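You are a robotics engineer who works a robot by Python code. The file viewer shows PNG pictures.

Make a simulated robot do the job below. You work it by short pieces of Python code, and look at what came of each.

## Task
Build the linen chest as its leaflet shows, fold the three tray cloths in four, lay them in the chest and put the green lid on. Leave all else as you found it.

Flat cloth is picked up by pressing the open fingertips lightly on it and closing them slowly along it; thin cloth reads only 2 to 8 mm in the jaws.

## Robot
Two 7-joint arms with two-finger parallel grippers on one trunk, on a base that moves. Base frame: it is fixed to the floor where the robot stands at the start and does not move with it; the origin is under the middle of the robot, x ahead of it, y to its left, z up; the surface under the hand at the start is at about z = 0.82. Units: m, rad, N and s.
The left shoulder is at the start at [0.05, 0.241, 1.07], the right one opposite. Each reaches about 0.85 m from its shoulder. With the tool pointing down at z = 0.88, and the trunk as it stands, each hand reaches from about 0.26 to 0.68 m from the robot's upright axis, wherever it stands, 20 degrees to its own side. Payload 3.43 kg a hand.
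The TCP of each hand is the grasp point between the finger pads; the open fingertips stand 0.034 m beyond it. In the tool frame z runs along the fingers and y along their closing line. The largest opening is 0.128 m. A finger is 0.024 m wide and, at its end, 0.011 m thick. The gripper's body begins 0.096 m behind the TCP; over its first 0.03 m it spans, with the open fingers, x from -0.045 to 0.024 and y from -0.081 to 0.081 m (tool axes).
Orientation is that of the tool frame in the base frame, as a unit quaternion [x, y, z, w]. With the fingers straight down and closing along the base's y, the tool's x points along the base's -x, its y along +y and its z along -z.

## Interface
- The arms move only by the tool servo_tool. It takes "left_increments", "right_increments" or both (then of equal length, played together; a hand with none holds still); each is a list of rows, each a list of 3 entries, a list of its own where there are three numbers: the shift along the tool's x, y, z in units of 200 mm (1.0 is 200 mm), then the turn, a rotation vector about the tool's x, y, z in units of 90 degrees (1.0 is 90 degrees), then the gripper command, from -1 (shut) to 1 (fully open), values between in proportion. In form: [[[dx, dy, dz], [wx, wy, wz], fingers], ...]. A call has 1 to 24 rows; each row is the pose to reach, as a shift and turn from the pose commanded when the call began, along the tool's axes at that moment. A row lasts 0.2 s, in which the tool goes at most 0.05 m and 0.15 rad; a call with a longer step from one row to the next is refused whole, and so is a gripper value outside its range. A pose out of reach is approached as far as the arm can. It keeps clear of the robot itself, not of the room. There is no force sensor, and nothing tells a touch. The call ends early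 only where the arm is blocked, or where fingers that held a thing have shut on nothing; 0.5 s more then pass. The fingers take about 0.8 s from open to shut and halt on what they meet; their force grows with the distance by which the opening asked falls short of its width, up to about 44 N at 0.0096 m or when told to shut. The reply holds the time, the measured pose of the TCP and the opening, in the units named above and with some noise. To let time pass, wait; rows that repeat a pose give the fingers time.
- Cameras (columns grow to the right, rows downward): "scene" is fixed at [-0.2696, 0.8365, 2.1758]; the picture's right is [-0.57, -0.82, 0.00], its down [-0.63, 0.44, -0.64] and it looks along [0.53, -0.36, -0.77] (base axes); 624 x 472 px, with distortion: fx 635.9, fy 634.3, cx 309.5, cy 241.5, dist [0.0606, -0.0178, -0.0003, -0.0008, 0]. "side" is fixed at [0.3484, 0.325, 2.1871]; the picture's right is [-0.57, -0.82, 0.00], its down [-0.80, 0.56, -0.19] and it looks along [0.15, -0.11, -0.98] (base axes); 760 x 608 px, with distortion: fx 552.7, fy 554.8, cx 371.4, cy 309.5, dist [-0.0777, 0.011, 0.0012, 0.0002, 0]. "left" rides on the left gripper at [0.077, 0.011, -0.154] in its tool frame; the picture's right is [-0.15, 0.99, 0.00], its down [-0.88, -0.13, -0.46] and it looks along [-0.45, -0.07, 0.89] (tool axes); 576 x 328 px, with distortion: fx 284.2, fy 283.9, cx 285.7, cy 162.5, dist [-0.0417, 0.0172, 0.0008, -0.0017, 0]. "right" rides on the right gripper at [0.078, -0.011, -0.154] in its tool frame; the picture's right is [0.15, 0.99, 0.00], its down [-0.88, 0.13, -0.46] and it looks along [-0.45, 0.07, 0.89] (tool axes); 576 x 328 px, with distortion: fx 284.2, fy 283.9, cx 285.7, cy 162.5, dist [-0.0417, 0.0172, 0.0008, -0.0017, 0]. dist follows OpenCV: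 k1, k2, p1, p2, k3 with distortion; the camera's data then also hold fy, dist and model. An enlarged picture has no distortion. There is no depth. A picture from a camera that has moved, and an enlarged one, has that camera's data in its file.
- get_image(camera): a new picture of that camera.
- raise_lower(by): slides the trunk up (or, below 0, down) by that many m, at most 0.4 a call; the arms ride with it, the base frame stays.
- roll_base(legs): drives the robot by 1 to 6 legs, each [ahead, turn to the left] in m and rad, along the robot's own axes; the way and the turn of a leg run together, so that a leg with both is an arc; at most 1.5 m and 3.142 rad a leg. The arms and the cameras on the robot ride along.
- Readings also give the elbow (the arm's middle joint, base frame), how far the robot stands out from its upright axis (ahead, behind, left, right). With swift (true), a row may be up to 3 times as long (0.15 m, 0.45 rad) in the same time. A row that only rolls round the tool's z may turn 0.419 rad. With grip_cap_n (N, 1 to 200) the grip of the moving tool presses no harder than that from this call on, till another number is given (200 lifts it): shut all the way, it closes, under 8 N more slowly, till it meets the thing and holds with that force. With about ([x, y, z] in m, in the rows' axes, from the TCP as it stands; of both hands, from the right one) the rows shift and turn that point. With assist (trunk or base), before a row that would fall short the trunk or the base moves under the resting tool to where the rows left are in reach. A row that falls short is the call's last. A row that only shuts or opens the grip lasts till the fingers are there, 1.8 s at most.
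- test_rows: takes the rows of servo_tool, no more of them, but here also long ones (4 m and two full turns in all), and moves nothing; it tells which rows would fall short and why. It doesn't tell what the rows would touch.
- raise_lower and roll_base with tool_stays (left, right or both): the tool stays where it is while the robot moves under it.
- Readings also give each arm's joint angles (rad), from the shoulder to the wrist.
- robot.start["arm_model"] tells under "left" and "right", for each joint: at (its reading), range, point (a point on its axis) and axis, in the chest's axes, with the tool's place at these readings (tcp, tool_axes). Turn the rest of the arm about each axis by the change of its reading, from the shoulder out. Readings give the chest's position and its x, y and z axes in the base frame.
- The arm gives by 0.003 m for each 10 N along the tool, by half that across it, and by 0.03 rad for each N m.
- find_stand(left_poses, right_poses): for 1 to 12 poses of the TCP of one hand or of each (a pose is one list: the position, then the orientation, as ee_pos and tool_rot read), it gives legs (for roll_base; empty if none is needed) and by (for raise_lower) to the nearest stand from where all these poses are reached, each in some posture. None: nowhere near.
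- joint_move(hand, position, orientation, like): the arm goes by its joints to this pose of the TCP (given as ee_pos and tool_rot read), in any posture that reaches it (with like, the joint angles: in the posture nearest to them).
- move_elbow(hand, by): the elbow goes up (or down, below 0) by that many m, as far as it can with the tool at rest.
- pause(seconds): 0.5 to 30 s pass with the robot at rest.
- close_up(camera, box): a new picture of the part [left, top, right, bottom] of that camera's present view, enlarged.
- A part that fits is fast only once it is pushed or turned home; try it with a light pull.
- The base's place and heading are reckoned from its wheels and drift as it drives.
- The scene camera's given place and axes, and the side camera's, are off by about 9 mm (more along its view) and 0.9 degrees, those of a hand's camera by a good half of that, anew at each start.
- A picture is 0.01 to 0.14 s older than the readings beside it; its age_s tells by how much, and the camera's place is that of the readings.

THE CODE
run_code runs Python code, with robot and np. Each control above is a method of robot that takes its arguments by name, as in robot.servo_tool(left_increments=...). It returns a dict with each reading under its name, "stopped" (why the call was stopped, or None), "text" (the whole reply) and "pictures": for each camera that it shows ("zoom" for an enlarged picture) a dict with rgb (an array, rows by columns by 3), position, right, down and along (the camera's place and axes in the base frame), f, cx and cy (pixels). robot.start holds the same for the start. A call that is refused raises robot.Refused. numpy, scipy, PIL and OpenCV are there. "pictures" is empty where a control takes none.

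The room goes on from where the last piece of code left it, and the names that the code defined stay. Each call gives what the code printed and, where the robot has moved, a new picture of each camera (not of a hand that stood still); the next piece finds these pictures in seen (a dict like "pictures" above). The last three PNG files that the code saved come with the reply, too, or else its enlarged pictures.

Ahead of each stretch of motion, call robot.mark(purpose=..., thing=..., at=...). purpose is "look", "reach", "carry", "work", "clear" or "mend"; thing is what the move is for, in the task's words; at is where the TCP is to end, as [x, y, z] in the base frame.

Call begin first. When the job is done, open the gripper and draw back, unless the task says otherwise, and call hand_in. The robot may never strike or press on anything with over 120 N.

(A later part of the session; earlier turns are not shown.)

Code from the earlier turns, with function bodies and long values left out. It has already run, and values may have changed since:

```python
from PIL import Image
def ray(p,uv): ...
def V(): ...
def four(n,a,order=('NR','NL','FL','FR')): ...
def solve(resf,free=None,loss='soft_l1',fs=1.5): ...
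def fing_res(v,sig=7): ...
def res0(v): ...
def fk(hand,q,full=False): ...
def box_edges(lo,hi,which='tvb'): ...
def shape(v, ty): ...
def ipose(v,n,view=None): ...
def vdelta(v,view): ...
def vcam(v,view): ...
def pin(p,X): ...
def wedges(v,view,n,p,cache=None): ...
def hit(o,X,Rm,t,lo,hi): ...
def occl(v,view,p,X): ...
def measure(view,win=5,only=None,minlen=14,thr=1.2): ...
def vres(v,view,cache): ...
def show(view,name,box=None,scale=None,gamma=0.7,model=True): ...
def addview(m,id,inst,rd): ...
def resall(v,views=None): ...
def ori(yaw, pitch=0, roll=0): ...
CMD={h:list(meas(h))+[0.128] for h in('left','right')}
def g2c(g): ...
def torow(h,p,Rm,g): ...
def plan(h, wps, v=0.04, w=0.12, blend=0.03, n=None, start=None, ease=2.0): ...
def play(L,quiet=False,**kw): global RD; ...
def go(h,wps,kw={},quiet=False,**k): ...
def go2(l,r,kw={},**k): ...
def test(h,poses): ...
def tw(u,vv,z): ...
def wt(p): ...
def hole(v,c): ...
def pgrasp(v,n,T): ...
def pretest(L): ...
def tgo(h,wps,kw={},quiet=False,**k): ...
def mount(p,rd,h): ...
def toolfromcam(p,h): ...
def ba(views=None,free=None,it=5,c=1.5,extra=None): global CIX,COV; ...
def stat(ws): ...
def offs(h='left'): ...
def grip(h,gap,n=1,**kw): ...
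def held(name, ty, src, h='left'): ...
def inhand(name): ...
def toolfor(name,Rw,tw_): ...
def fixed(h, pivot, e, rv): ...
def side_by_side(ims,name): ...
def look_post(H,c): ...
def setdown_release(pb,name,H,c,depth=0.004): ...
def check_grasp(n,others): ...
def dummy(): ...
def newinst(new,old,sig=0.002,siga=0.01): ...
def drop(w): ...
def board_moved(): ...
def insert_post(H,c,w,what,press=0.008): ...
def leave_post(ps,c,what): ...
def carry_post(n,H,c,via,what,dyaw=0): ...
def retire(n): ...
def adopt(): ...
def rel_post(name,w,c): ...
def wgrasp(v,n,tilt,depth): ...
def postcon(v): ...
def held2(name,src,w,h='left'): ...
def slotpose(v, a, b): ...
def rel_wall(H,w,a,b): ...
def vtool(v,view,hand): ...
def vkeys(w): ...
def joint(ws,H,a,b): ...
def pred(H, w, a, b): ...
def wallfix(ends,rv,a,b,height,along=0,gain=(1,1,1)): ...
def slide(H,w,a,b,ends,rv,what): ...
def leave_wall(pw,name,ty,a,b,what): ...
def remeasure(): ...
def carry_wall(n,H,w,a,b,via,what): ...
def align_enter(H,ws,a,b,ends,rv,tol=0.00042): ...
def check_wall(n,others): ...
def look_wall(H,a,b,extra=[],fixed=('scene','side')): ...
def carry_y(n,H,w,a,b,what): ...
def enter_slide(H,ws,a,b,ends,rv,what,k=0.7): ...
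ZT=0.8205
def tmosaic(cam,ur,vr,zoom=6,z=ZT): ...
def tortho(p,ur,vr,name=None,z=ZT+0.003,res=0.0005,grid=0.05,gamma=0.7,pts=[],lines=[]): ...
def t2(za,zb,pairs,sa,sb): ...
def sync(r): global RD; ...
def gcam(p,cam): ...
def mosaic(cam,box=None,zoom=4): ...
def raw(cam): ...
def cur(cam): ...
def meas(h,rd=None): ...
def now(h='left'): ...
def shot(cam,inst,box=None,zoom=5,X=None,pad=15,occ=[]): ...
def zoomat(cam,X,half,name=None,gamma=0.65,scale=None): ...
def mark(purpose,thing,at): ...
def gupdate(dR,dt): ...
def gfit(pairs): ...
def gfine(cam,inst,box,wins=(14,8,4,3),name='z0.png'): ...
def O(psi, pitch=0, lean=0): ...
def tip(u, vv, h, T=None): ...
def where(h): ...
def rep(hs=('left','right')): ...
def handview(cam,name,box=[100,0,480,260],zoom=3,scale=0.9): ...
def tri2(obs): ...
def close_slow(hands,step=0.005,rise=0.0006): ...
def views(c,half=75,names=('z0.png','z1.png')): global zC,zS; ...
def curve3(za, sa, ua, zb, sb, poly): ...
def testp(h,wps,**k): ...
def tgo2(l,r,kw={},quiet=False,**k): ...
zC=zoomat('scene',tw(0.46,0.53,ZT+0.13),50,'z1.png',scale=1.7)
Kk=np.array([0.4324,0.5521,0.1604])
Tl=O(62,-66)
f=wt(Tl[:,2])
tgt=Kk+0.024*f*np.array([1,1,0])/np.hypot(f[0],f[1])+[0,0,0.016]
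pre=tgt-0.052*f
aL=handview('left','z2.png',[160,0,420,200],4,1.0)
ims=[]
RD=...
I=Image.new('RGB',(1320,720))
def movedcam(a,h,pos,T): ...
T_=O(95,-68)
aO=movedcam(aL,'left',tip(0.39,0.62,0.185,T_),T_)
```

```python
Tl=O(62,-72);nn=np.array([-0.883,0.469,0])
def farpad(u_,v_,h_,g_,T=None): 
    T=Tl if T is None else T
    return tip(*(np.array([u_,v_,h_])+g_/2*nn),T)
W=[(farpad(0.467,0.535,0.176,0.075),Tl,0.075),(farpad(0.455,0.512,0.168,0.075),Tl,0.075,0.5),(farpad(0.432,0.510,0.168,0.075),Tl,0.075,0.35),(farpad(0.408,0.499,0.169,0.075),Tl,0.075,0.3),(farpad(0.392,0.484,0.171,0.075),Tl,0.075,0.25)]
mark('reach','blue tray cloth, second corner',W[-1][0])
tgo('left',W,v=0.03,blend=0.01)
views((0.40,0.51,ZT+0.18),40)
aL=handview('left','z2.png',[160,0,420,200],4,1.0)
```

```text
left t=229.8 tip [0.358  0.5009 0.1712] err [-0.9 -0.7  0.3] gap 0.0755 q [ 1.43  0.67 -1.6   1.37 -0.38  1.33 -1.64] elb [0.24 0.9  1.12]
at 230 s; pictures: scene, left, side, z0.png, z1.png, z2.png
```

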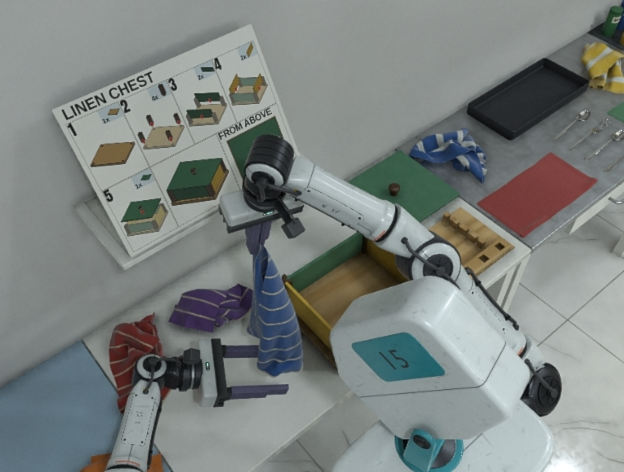

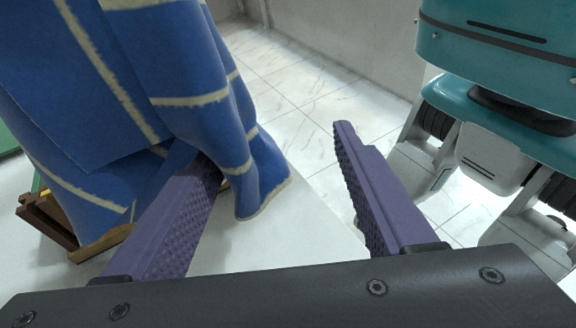

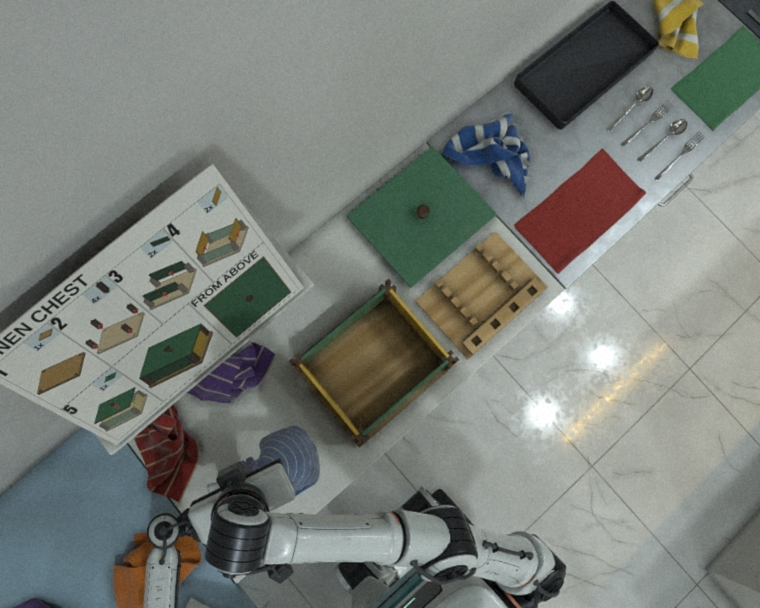

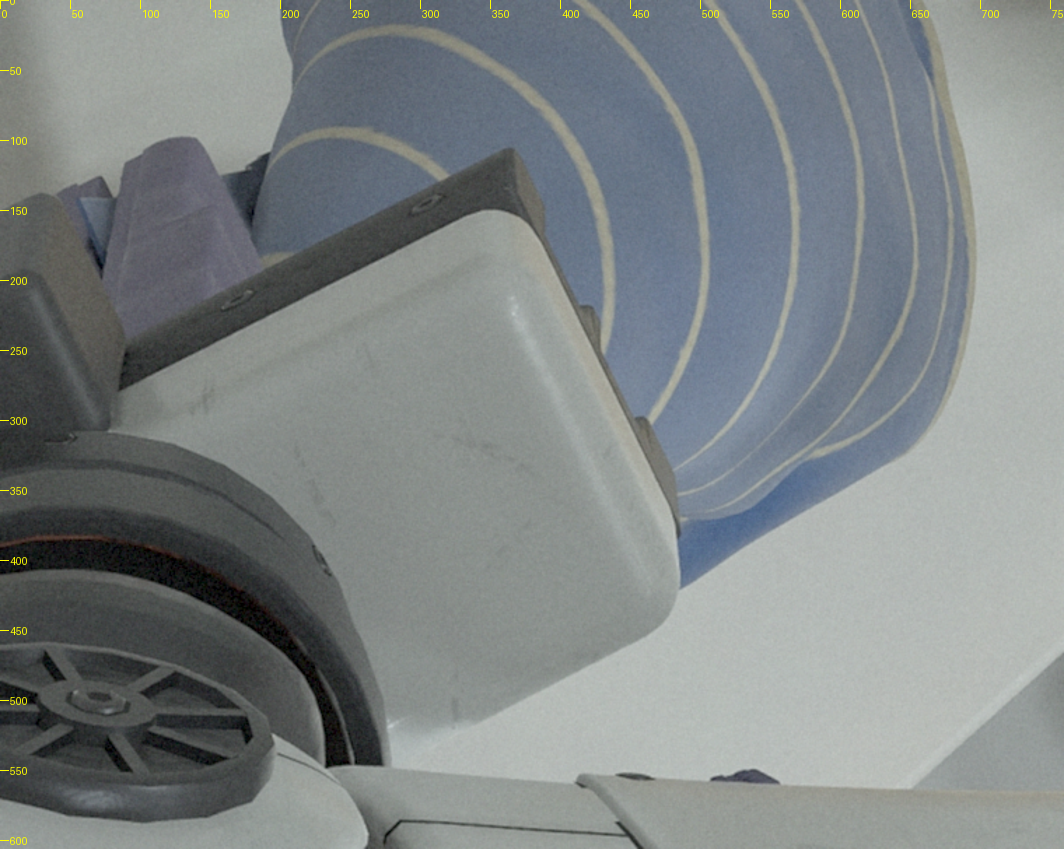

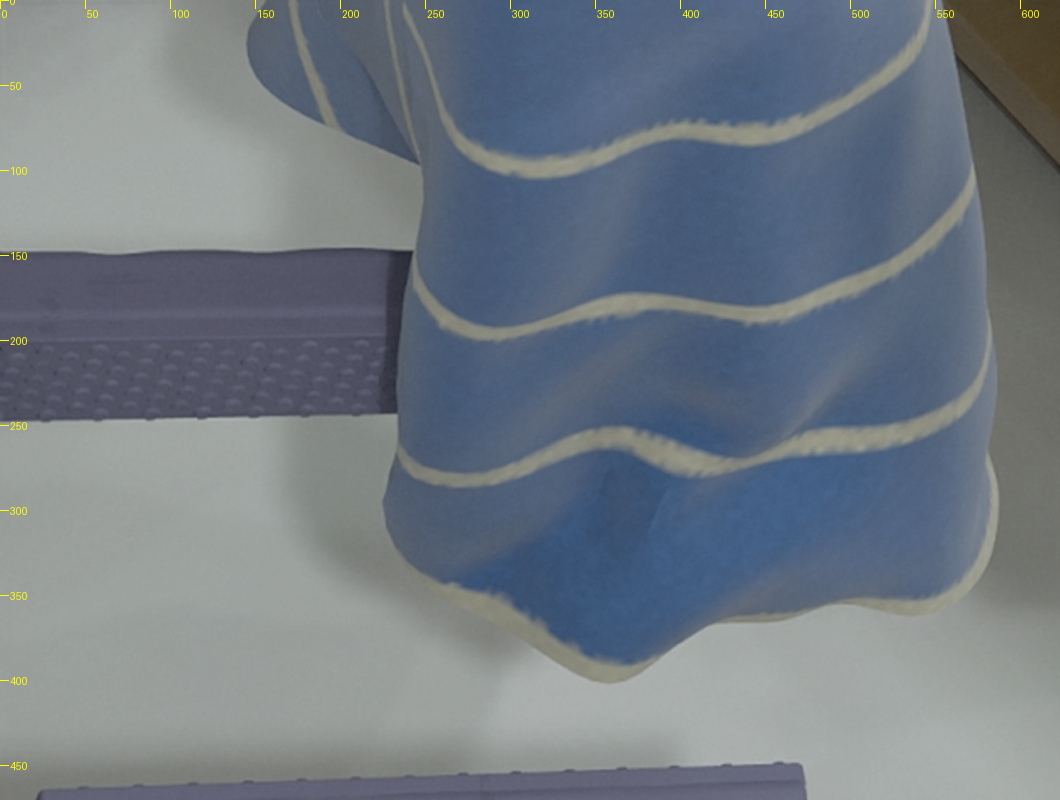

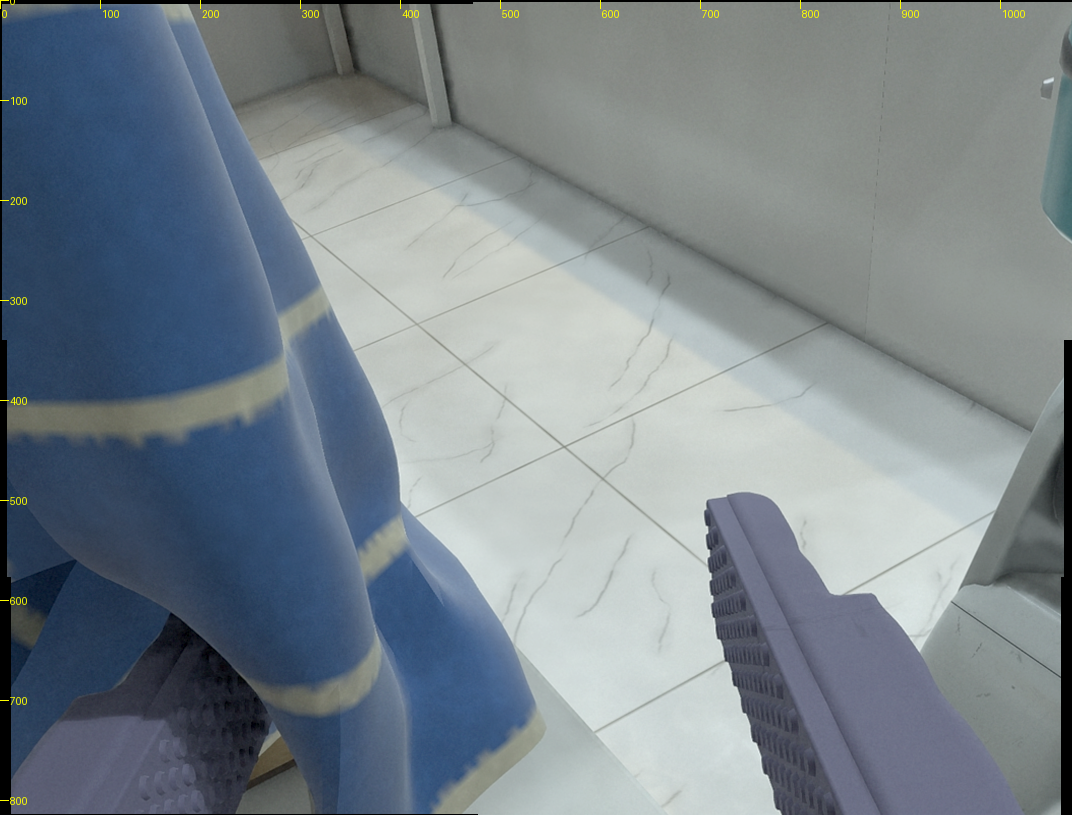

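```python
aL=handview('left','z2.png',[130,80,330,250],5,1.1)
def tipframe(h,a,px,s,**k):
    # ray of a pixel in the tool frame: prints points at several tool-z (from fingertip plane)
    p,T=meas(h);d=ray(a,[(np.array(px)+.5)/s-.5])[0];o=T.T@(np.array(a['position'])-p);d=T.T@d
    return [(o+d*((z_+0.034)-o[2])/d[2]-[0,0,0.034]).round(3) for z_ in(-0.06,-0.04,-0.02,0,0.02)]
print('K2',curve3(zC,1.7,(610,680),aL,1.1,[(870,540),(880,545)]))
```

```text
K2 (array([0.3642, 0.5228, 0.1575]), 0.001, array([879.6552, 544.8276]))
at 230 s; pictures: z2.png
```

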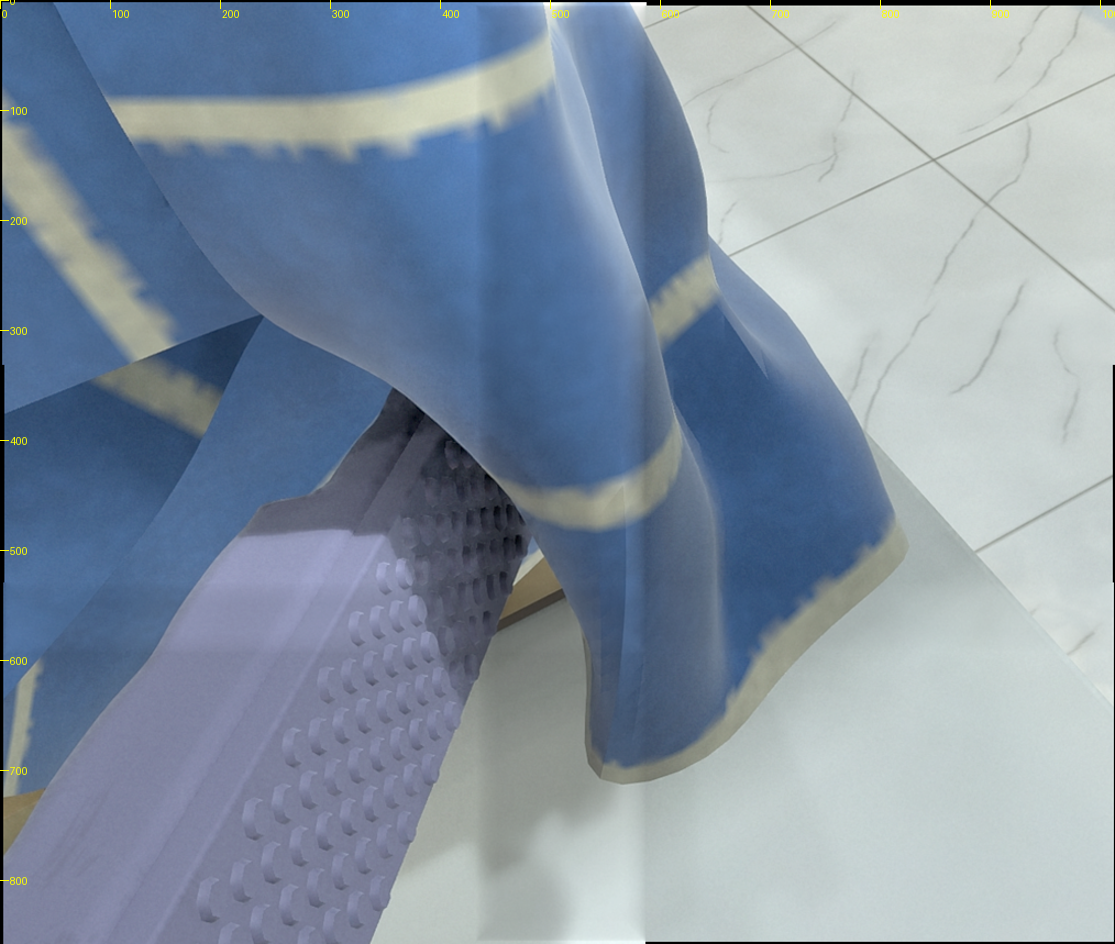

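```python
W=[(farpad(0.424,0.507,0.174,0.052),Tl,0.052,0.6)]
tgo('left',W,v=0.03,blend=0.01)
views((0.41,0.53,ZT+0.18),40)
aL=handview('left','z2.png',[160,60,390,250],4,1.2)
```

```text
left t=231.7 tip [0.4009 0.5189 0.1744] err [-0.1 -0.3  0.4] gap 0.0513 q [ 1.46  0.58 -1.63  1.11 -0.34  1.48 -1.7 ] elb [0.26 0.88 1.12]
at 234 s; pictures: scene, left, side, z0.png, z1.png, z2.png
```

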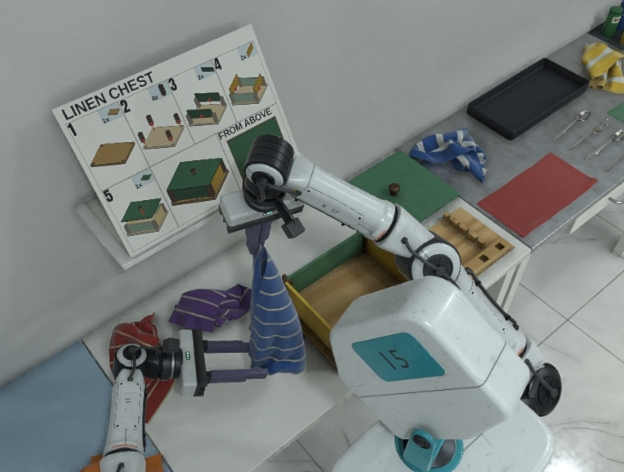

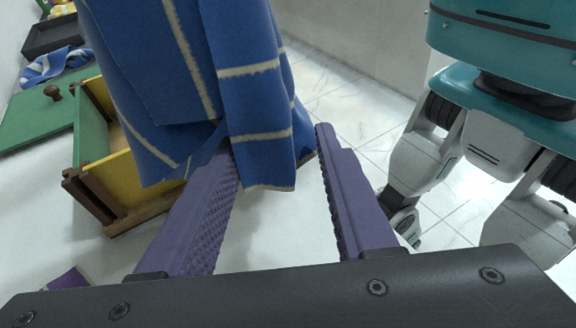

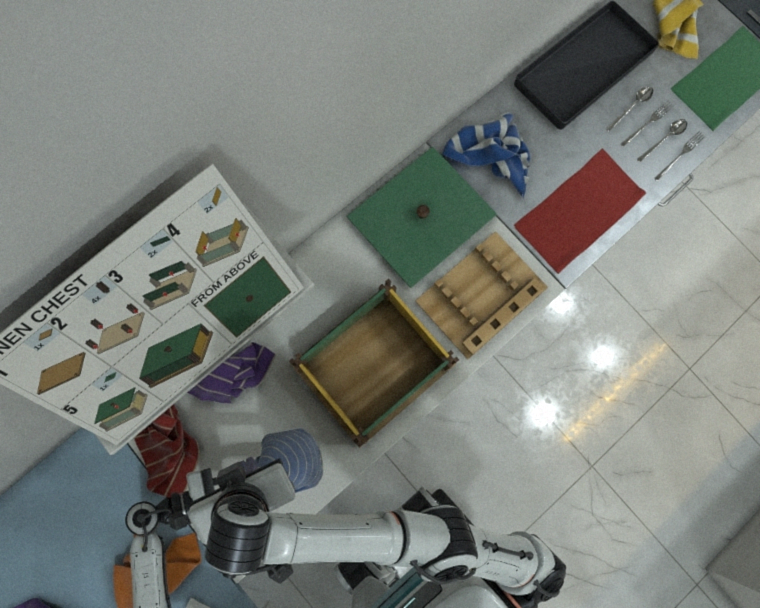

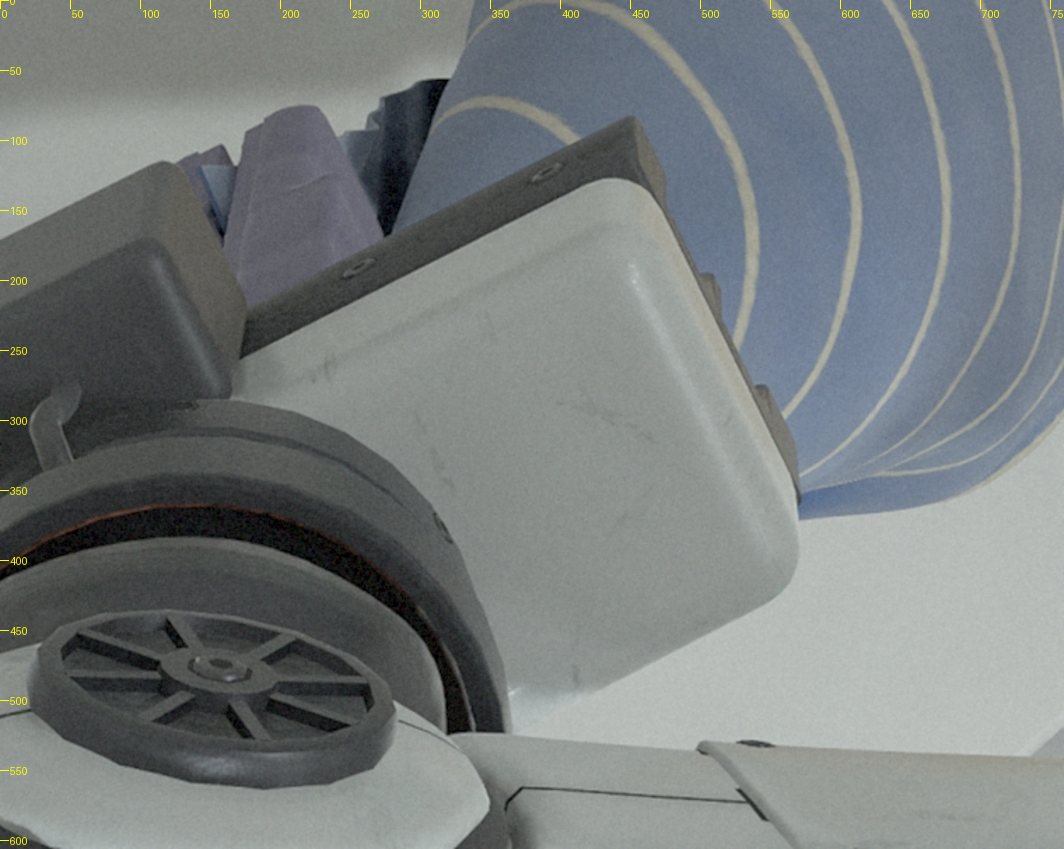

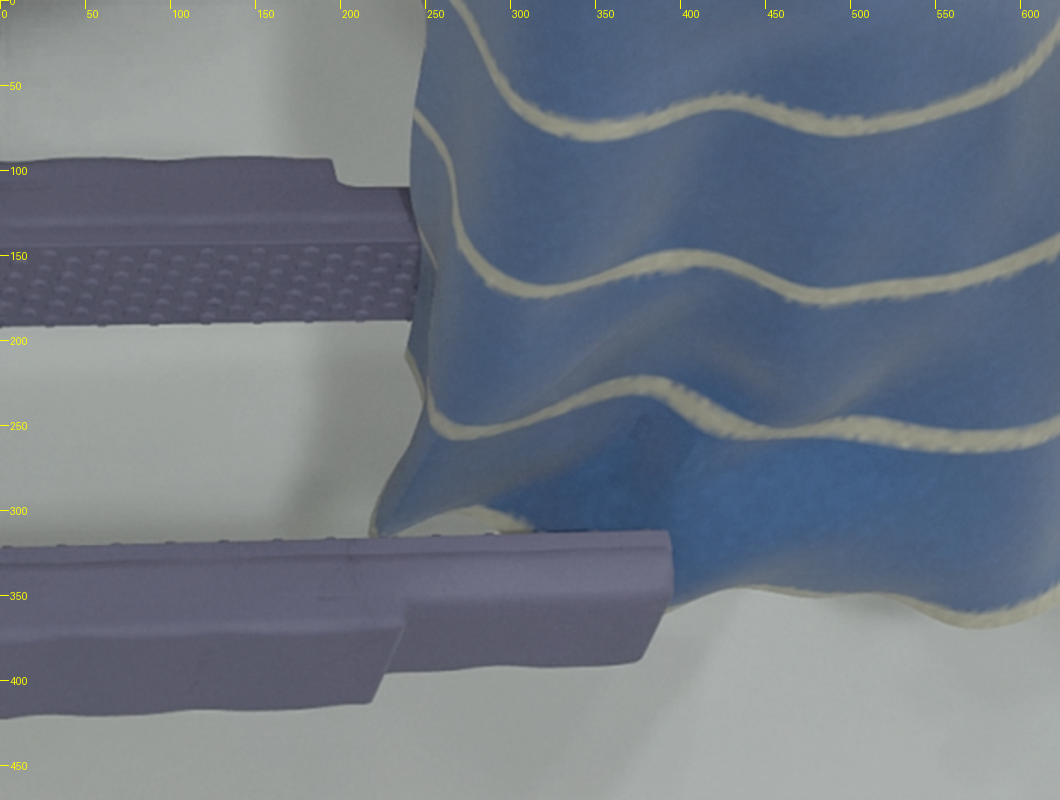

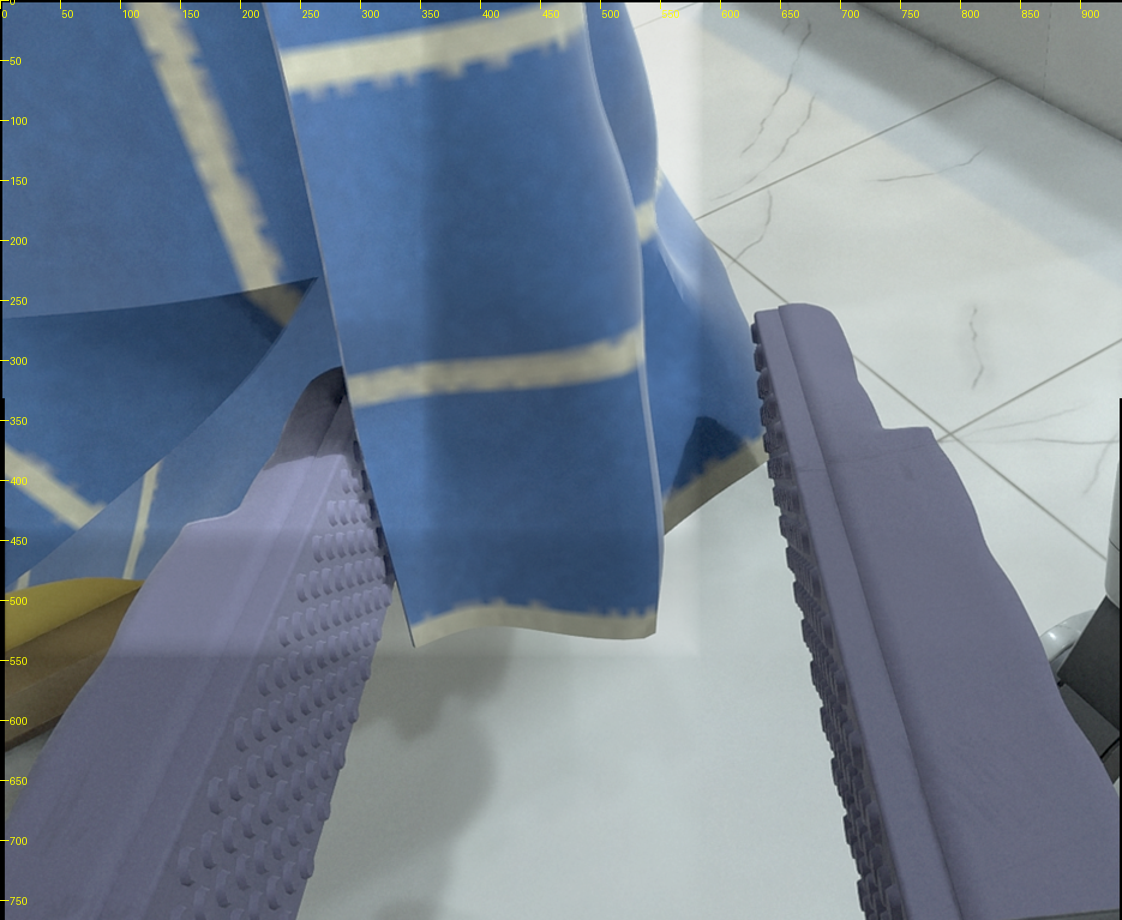

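```python
def intool(h,q):
    p,T=meas(h);return (T.T@(tw(q[0],q[1],q[2]+ZT)-p)-[0,0,0.034]).round(4)
views((0.41,0.53,ZT+0.18),30)
aL=zoomat('left',tw(0.41,0.53,ZT+0.18),70,'z2.png',scale=1.9)
```

```text
at 234 s; pictures: z0.png, z1.png, z2.png
```

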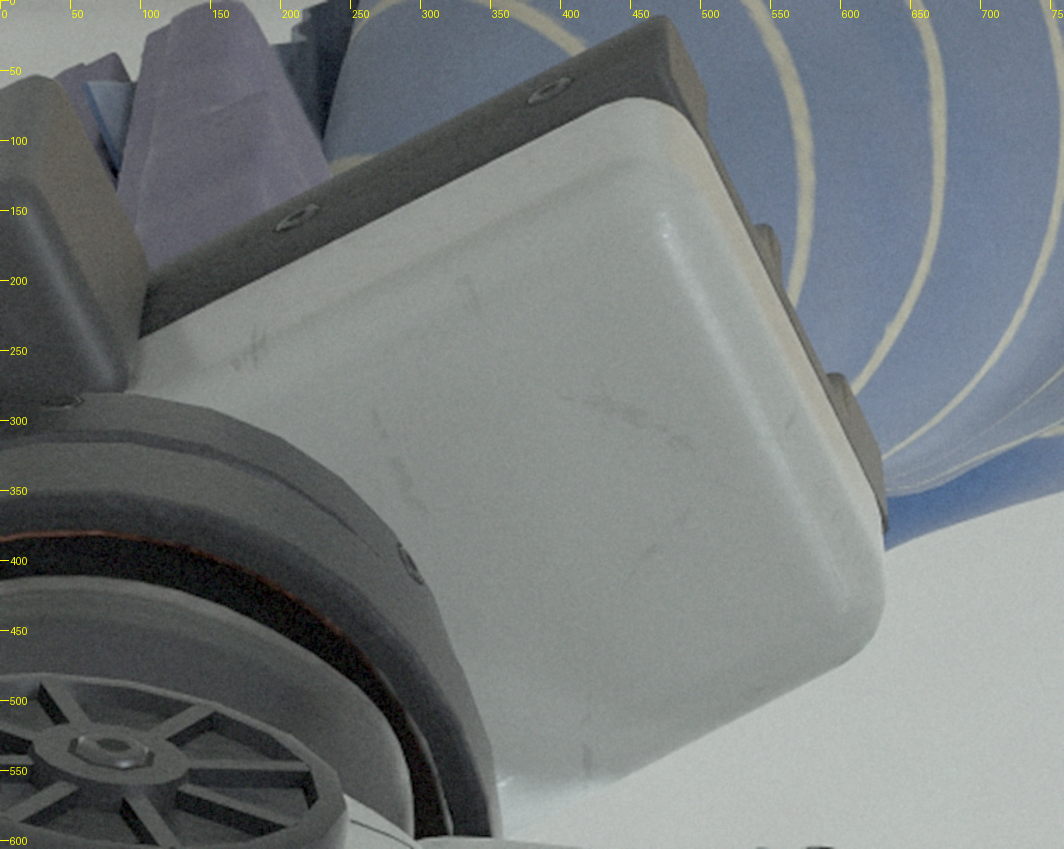

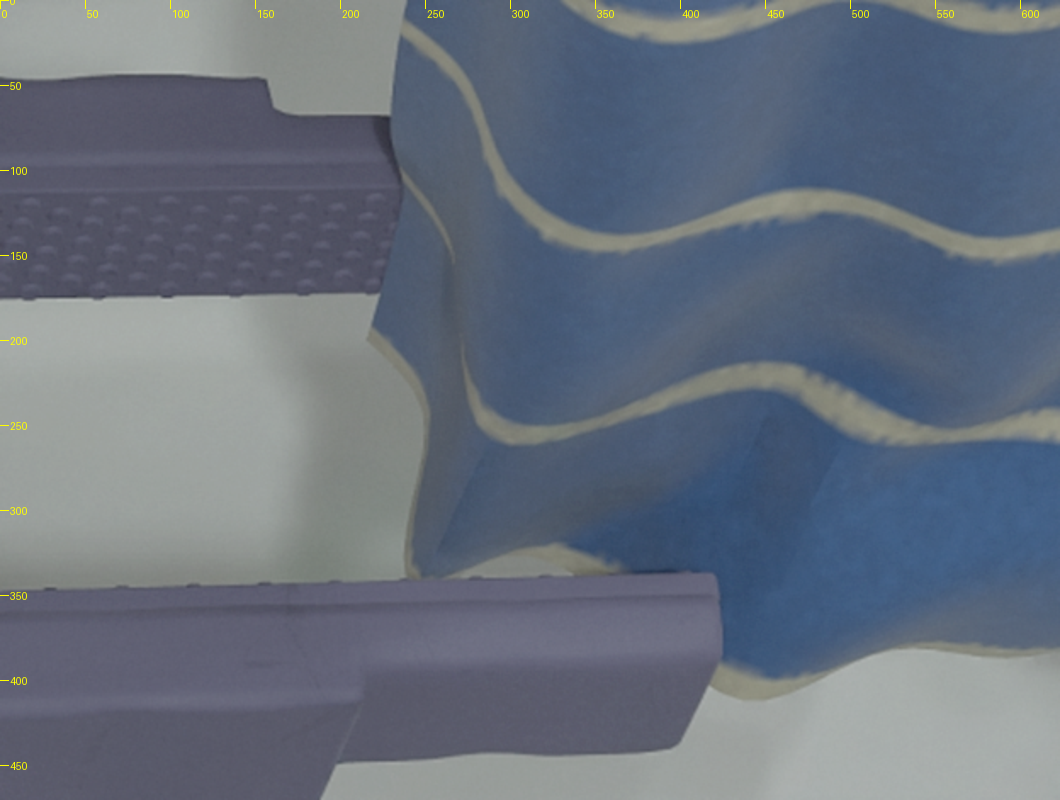

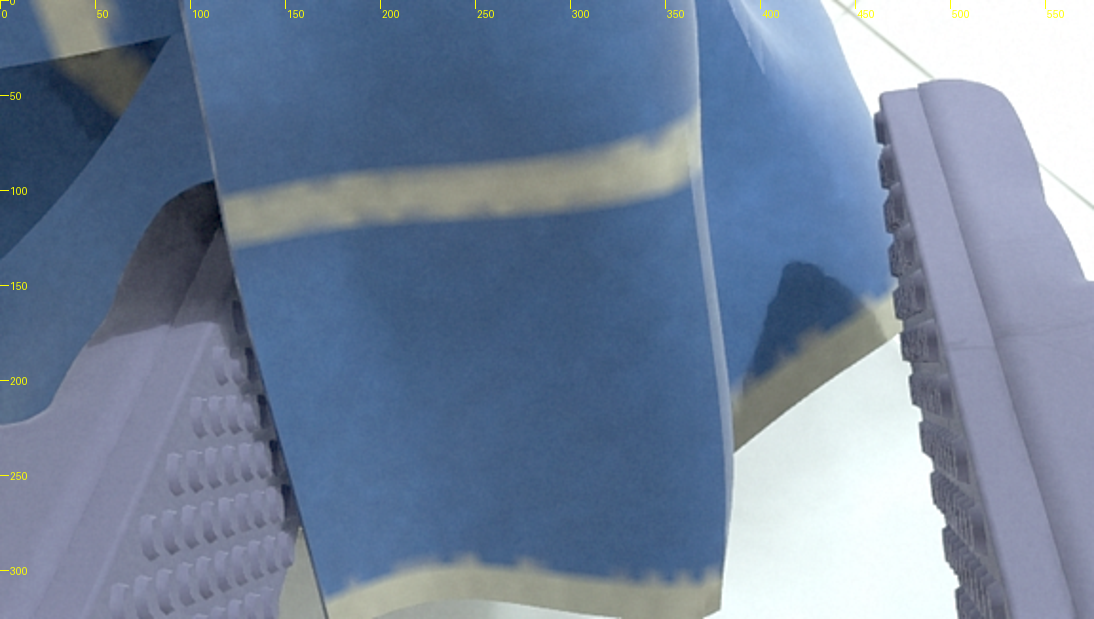

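```python
for nm,a_,b_ in [('B',(330,628),(368,338)),('K',(720,610),(410,572)),('s1e',(226,222),(402,176)),('mid',(470,598),(429,420)),('s1k',(698,150),(490,428))]:
    q,e=tri2([(aL,a_,1.9),(zC,b_,1.7)]);print(nm,q,e,intool('left',q))
dummy()
```

```text
B [0.4373 0.5355 0.1642] [0.0001, 0.0001] [-0.0196 -0.0243 -0.0271]
K [0.4094 0.5503 0.1612] [0.0011, 0.0011] [-0.0224  0.0073 -0.0261]
s1e [0.4325 0.5301 0.2027] [0.0, 0.0] [ 0.0192 -0.0226 -0.0323]
mid [0.4255 0.5356 0.1597] [0.0006, 0.0006] [-0.0221 -0.0138 -0.0205]
s1k [0.3999 0.5417 0.1995] [0.0006, 0.0006] [ 0.0178  0.0116 -0.0265]
at 234 s; pictures: d.png
```

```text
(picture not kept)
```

```python
W=[(farpad(0.409,0.522,0.171,0.052),Tl,0.052,0.3)]
tgo('left',W,v=0.03,blend=0.01)
zC=zoomat('scene',tw(0.40,0.54,ZT+0.18),30,'z1.png',scale=1.7)
aL=zoomat('left',tw(0.40,0.54,ZT+0.18),90,'z2.png',scale=1.9)
```

```text
left t=235.1 tip [0.3853 0.5335 0.1707] err [-0.7 -0.7 -0.2] gap 0.0513 q [ 1.45  0.65 -1.62  1.2  -0.35  1.46 -1.7 ] elb [0.24 0.9  1.12]
at 236 s; pictures: scene, left, side, z1.png, z2.png
```

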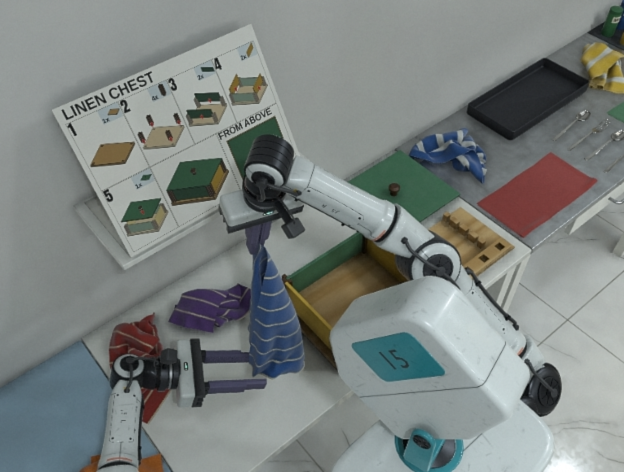

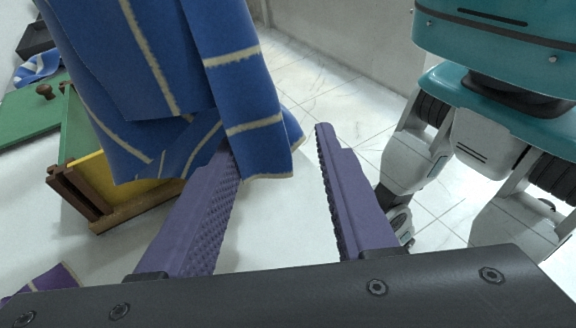

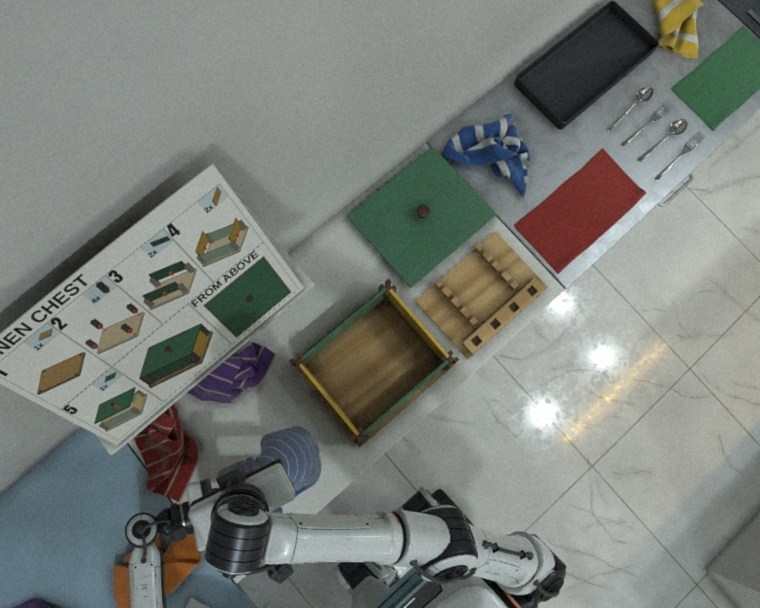

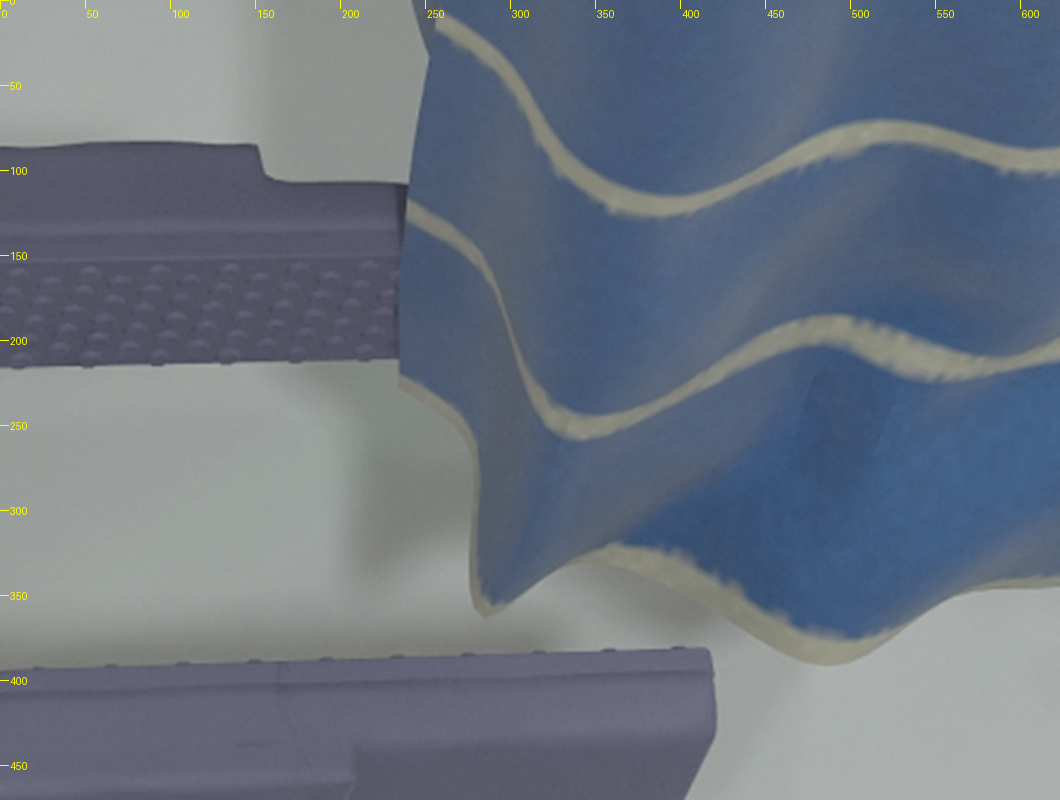

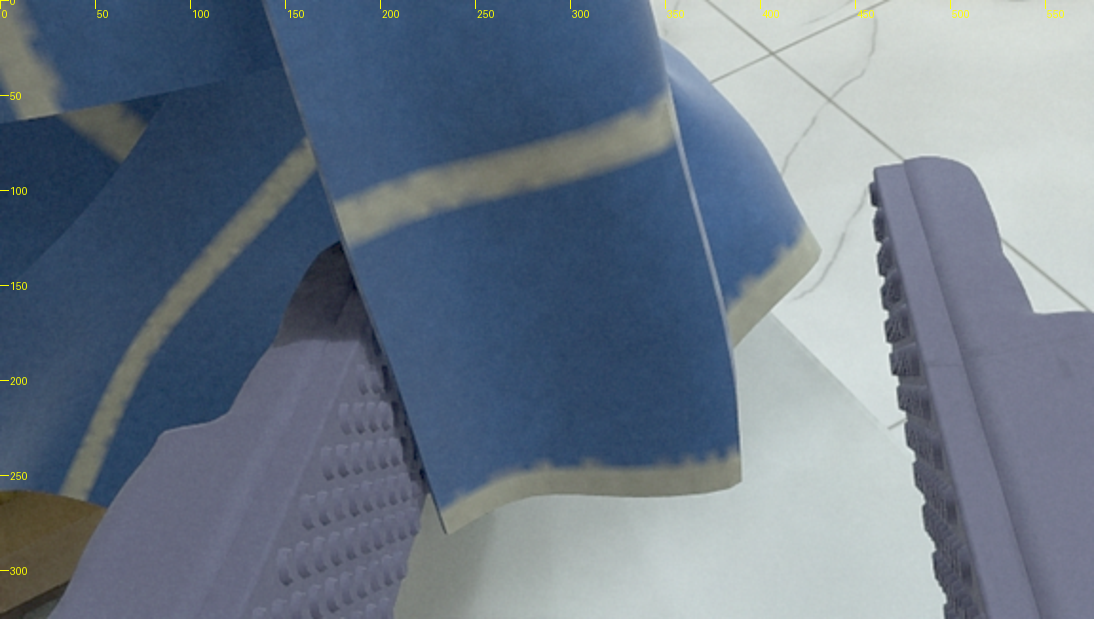

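```python
p0_=CMD['left'][0].copy();nb=Tl[:,1];fb=Tl[:,2]
rows=[(p0_+nb*a_-fb*b_,Tl,g_) for a_,b_,g_ in [(0.006,0.002,0.047),(0.012,0.004,0.040),(0.017,0.005,0.031),(0.020,0.005,0.02),(0.020,0.005,0.0),(0.020,0.005,0.0)]]
play({'left':rows});grip('left',0.0)
zC=zoomat('scene',tw(0.37,0.55,ZT+0.18),30,'z1.png',scale=1.7)
aL=zoomat('left',CMD['left'][0]+0.02*fb,90,'z2.png',scale=1.9)
```

```text
left t=238.0 tip [0.3702 0.5476 0.1721] err [-0.5 -0.1 -0.4] gap 0.0019 q [ 1.45  0.73 -1.62  1.29 -0.36  1.45 -1.7 ] elb [0.23 0.92 1.12]
left t=238.4 tip [0.3702 0.5476 0.1722] err [-0.5 -0.1 -0.3] gap 0.0019 q [ 1.45  0.73 -1.62  1.29 -0.36  1.45 -1.7 ] elb [0.23 0.92 1.12]
at 239 s; pictures: scene, left, side, z1.png, z2.png
```

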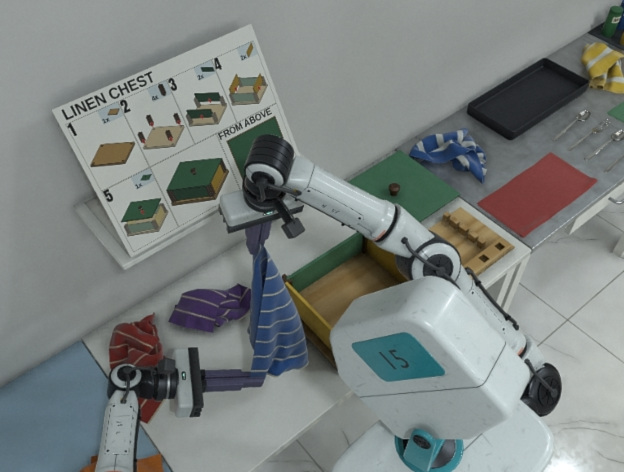

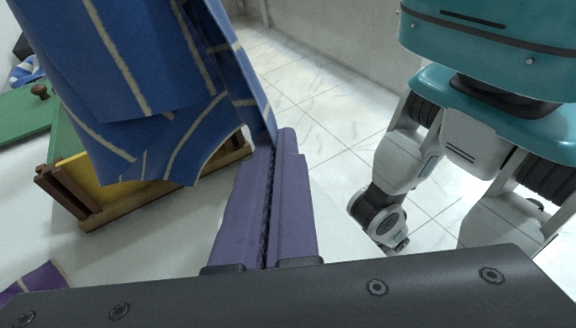

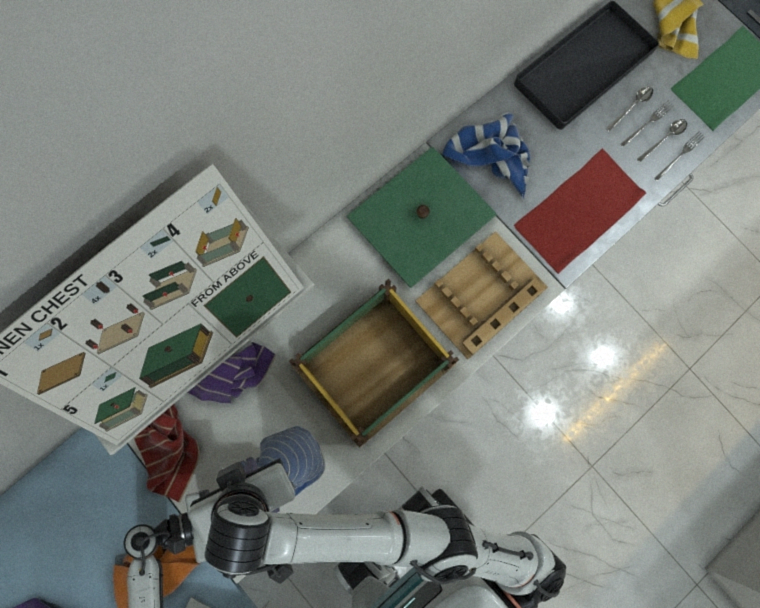

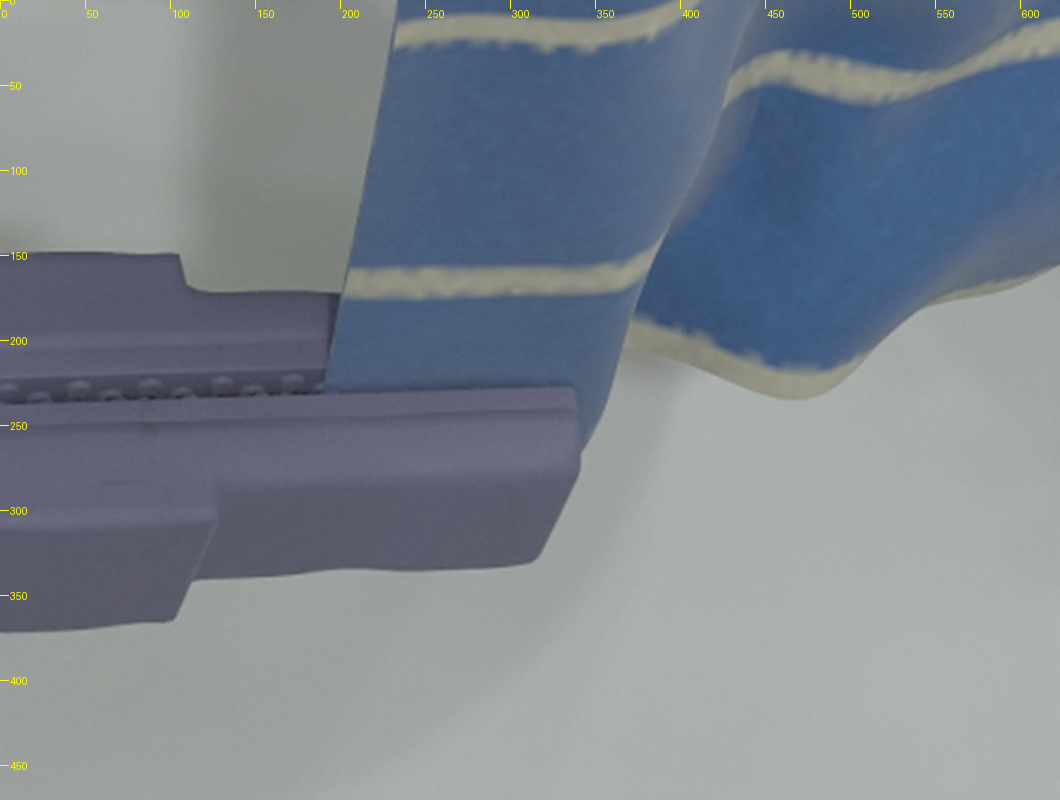

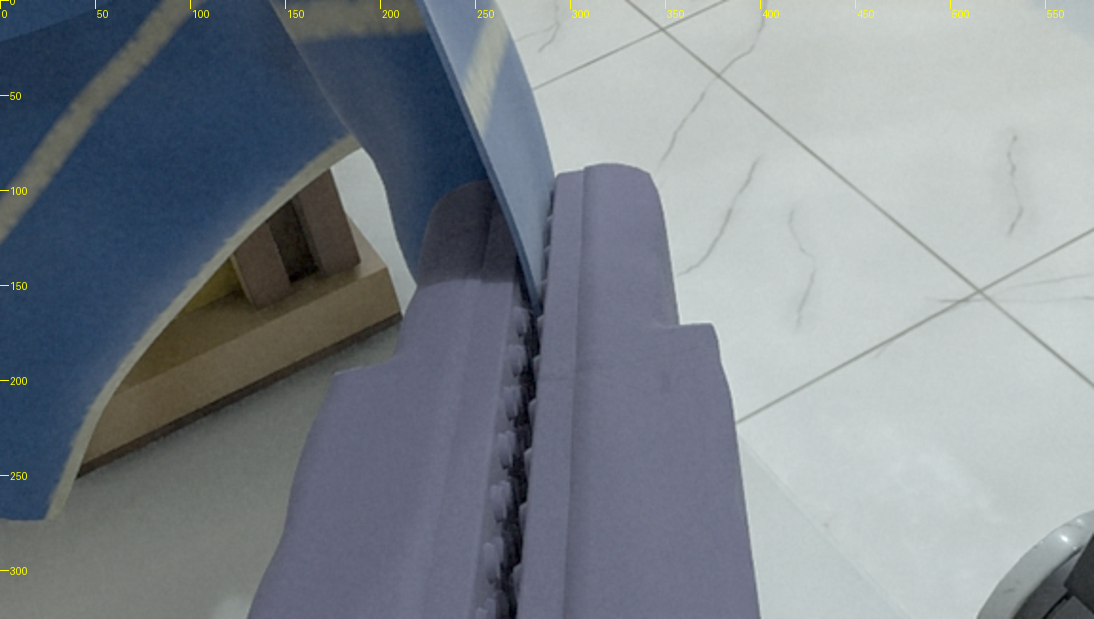

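```python
Tl=O(90,0,12);Tr=O(-90,0,12)
Tlm=O(80,-35,6)
mark('work','blue tray cloth',tip(0.36,0.738,0.35,Tl))
lw=[(tip(0.36,0.66,0.27,Tlm),Tlm,0.0),(tip(0.36,0.738,0.35,Tl),Tl,0.0)]
Trm=O(-55,0,14)
rw=[(tip(0.41,0.43,0.42,Trm),Trm,0.0),(tip(0.36,0.388,0.35,Tr),Tr,0.0)]
tgo2(lw,rw,v=0.035,w=0.11,blend=0.06)
views((0.38,0.56,ZT+0.25),110)
```

```text
left t=242.2 tip [0.3595 0.7377 0.3503] err [-0.5 -0.3  0.2] gap 0.0017 q [ 2.42  0.88 -1.73  1.75 -1.11  1.82 -0.68] elb [0.13 0.95 1.31]
right t=242.2 tip [0.3605 0.3877 0.35  ] err [ 0.7 -0.2  0. ] gap 0.0019 q [ 2.64  0.4  -2.04  1.64 -0.79  1.5  -0.55] elb [0.14 0.14 1.41]
at 244 s; pictures: scene, right, left, side, z0.png, z1.png
```

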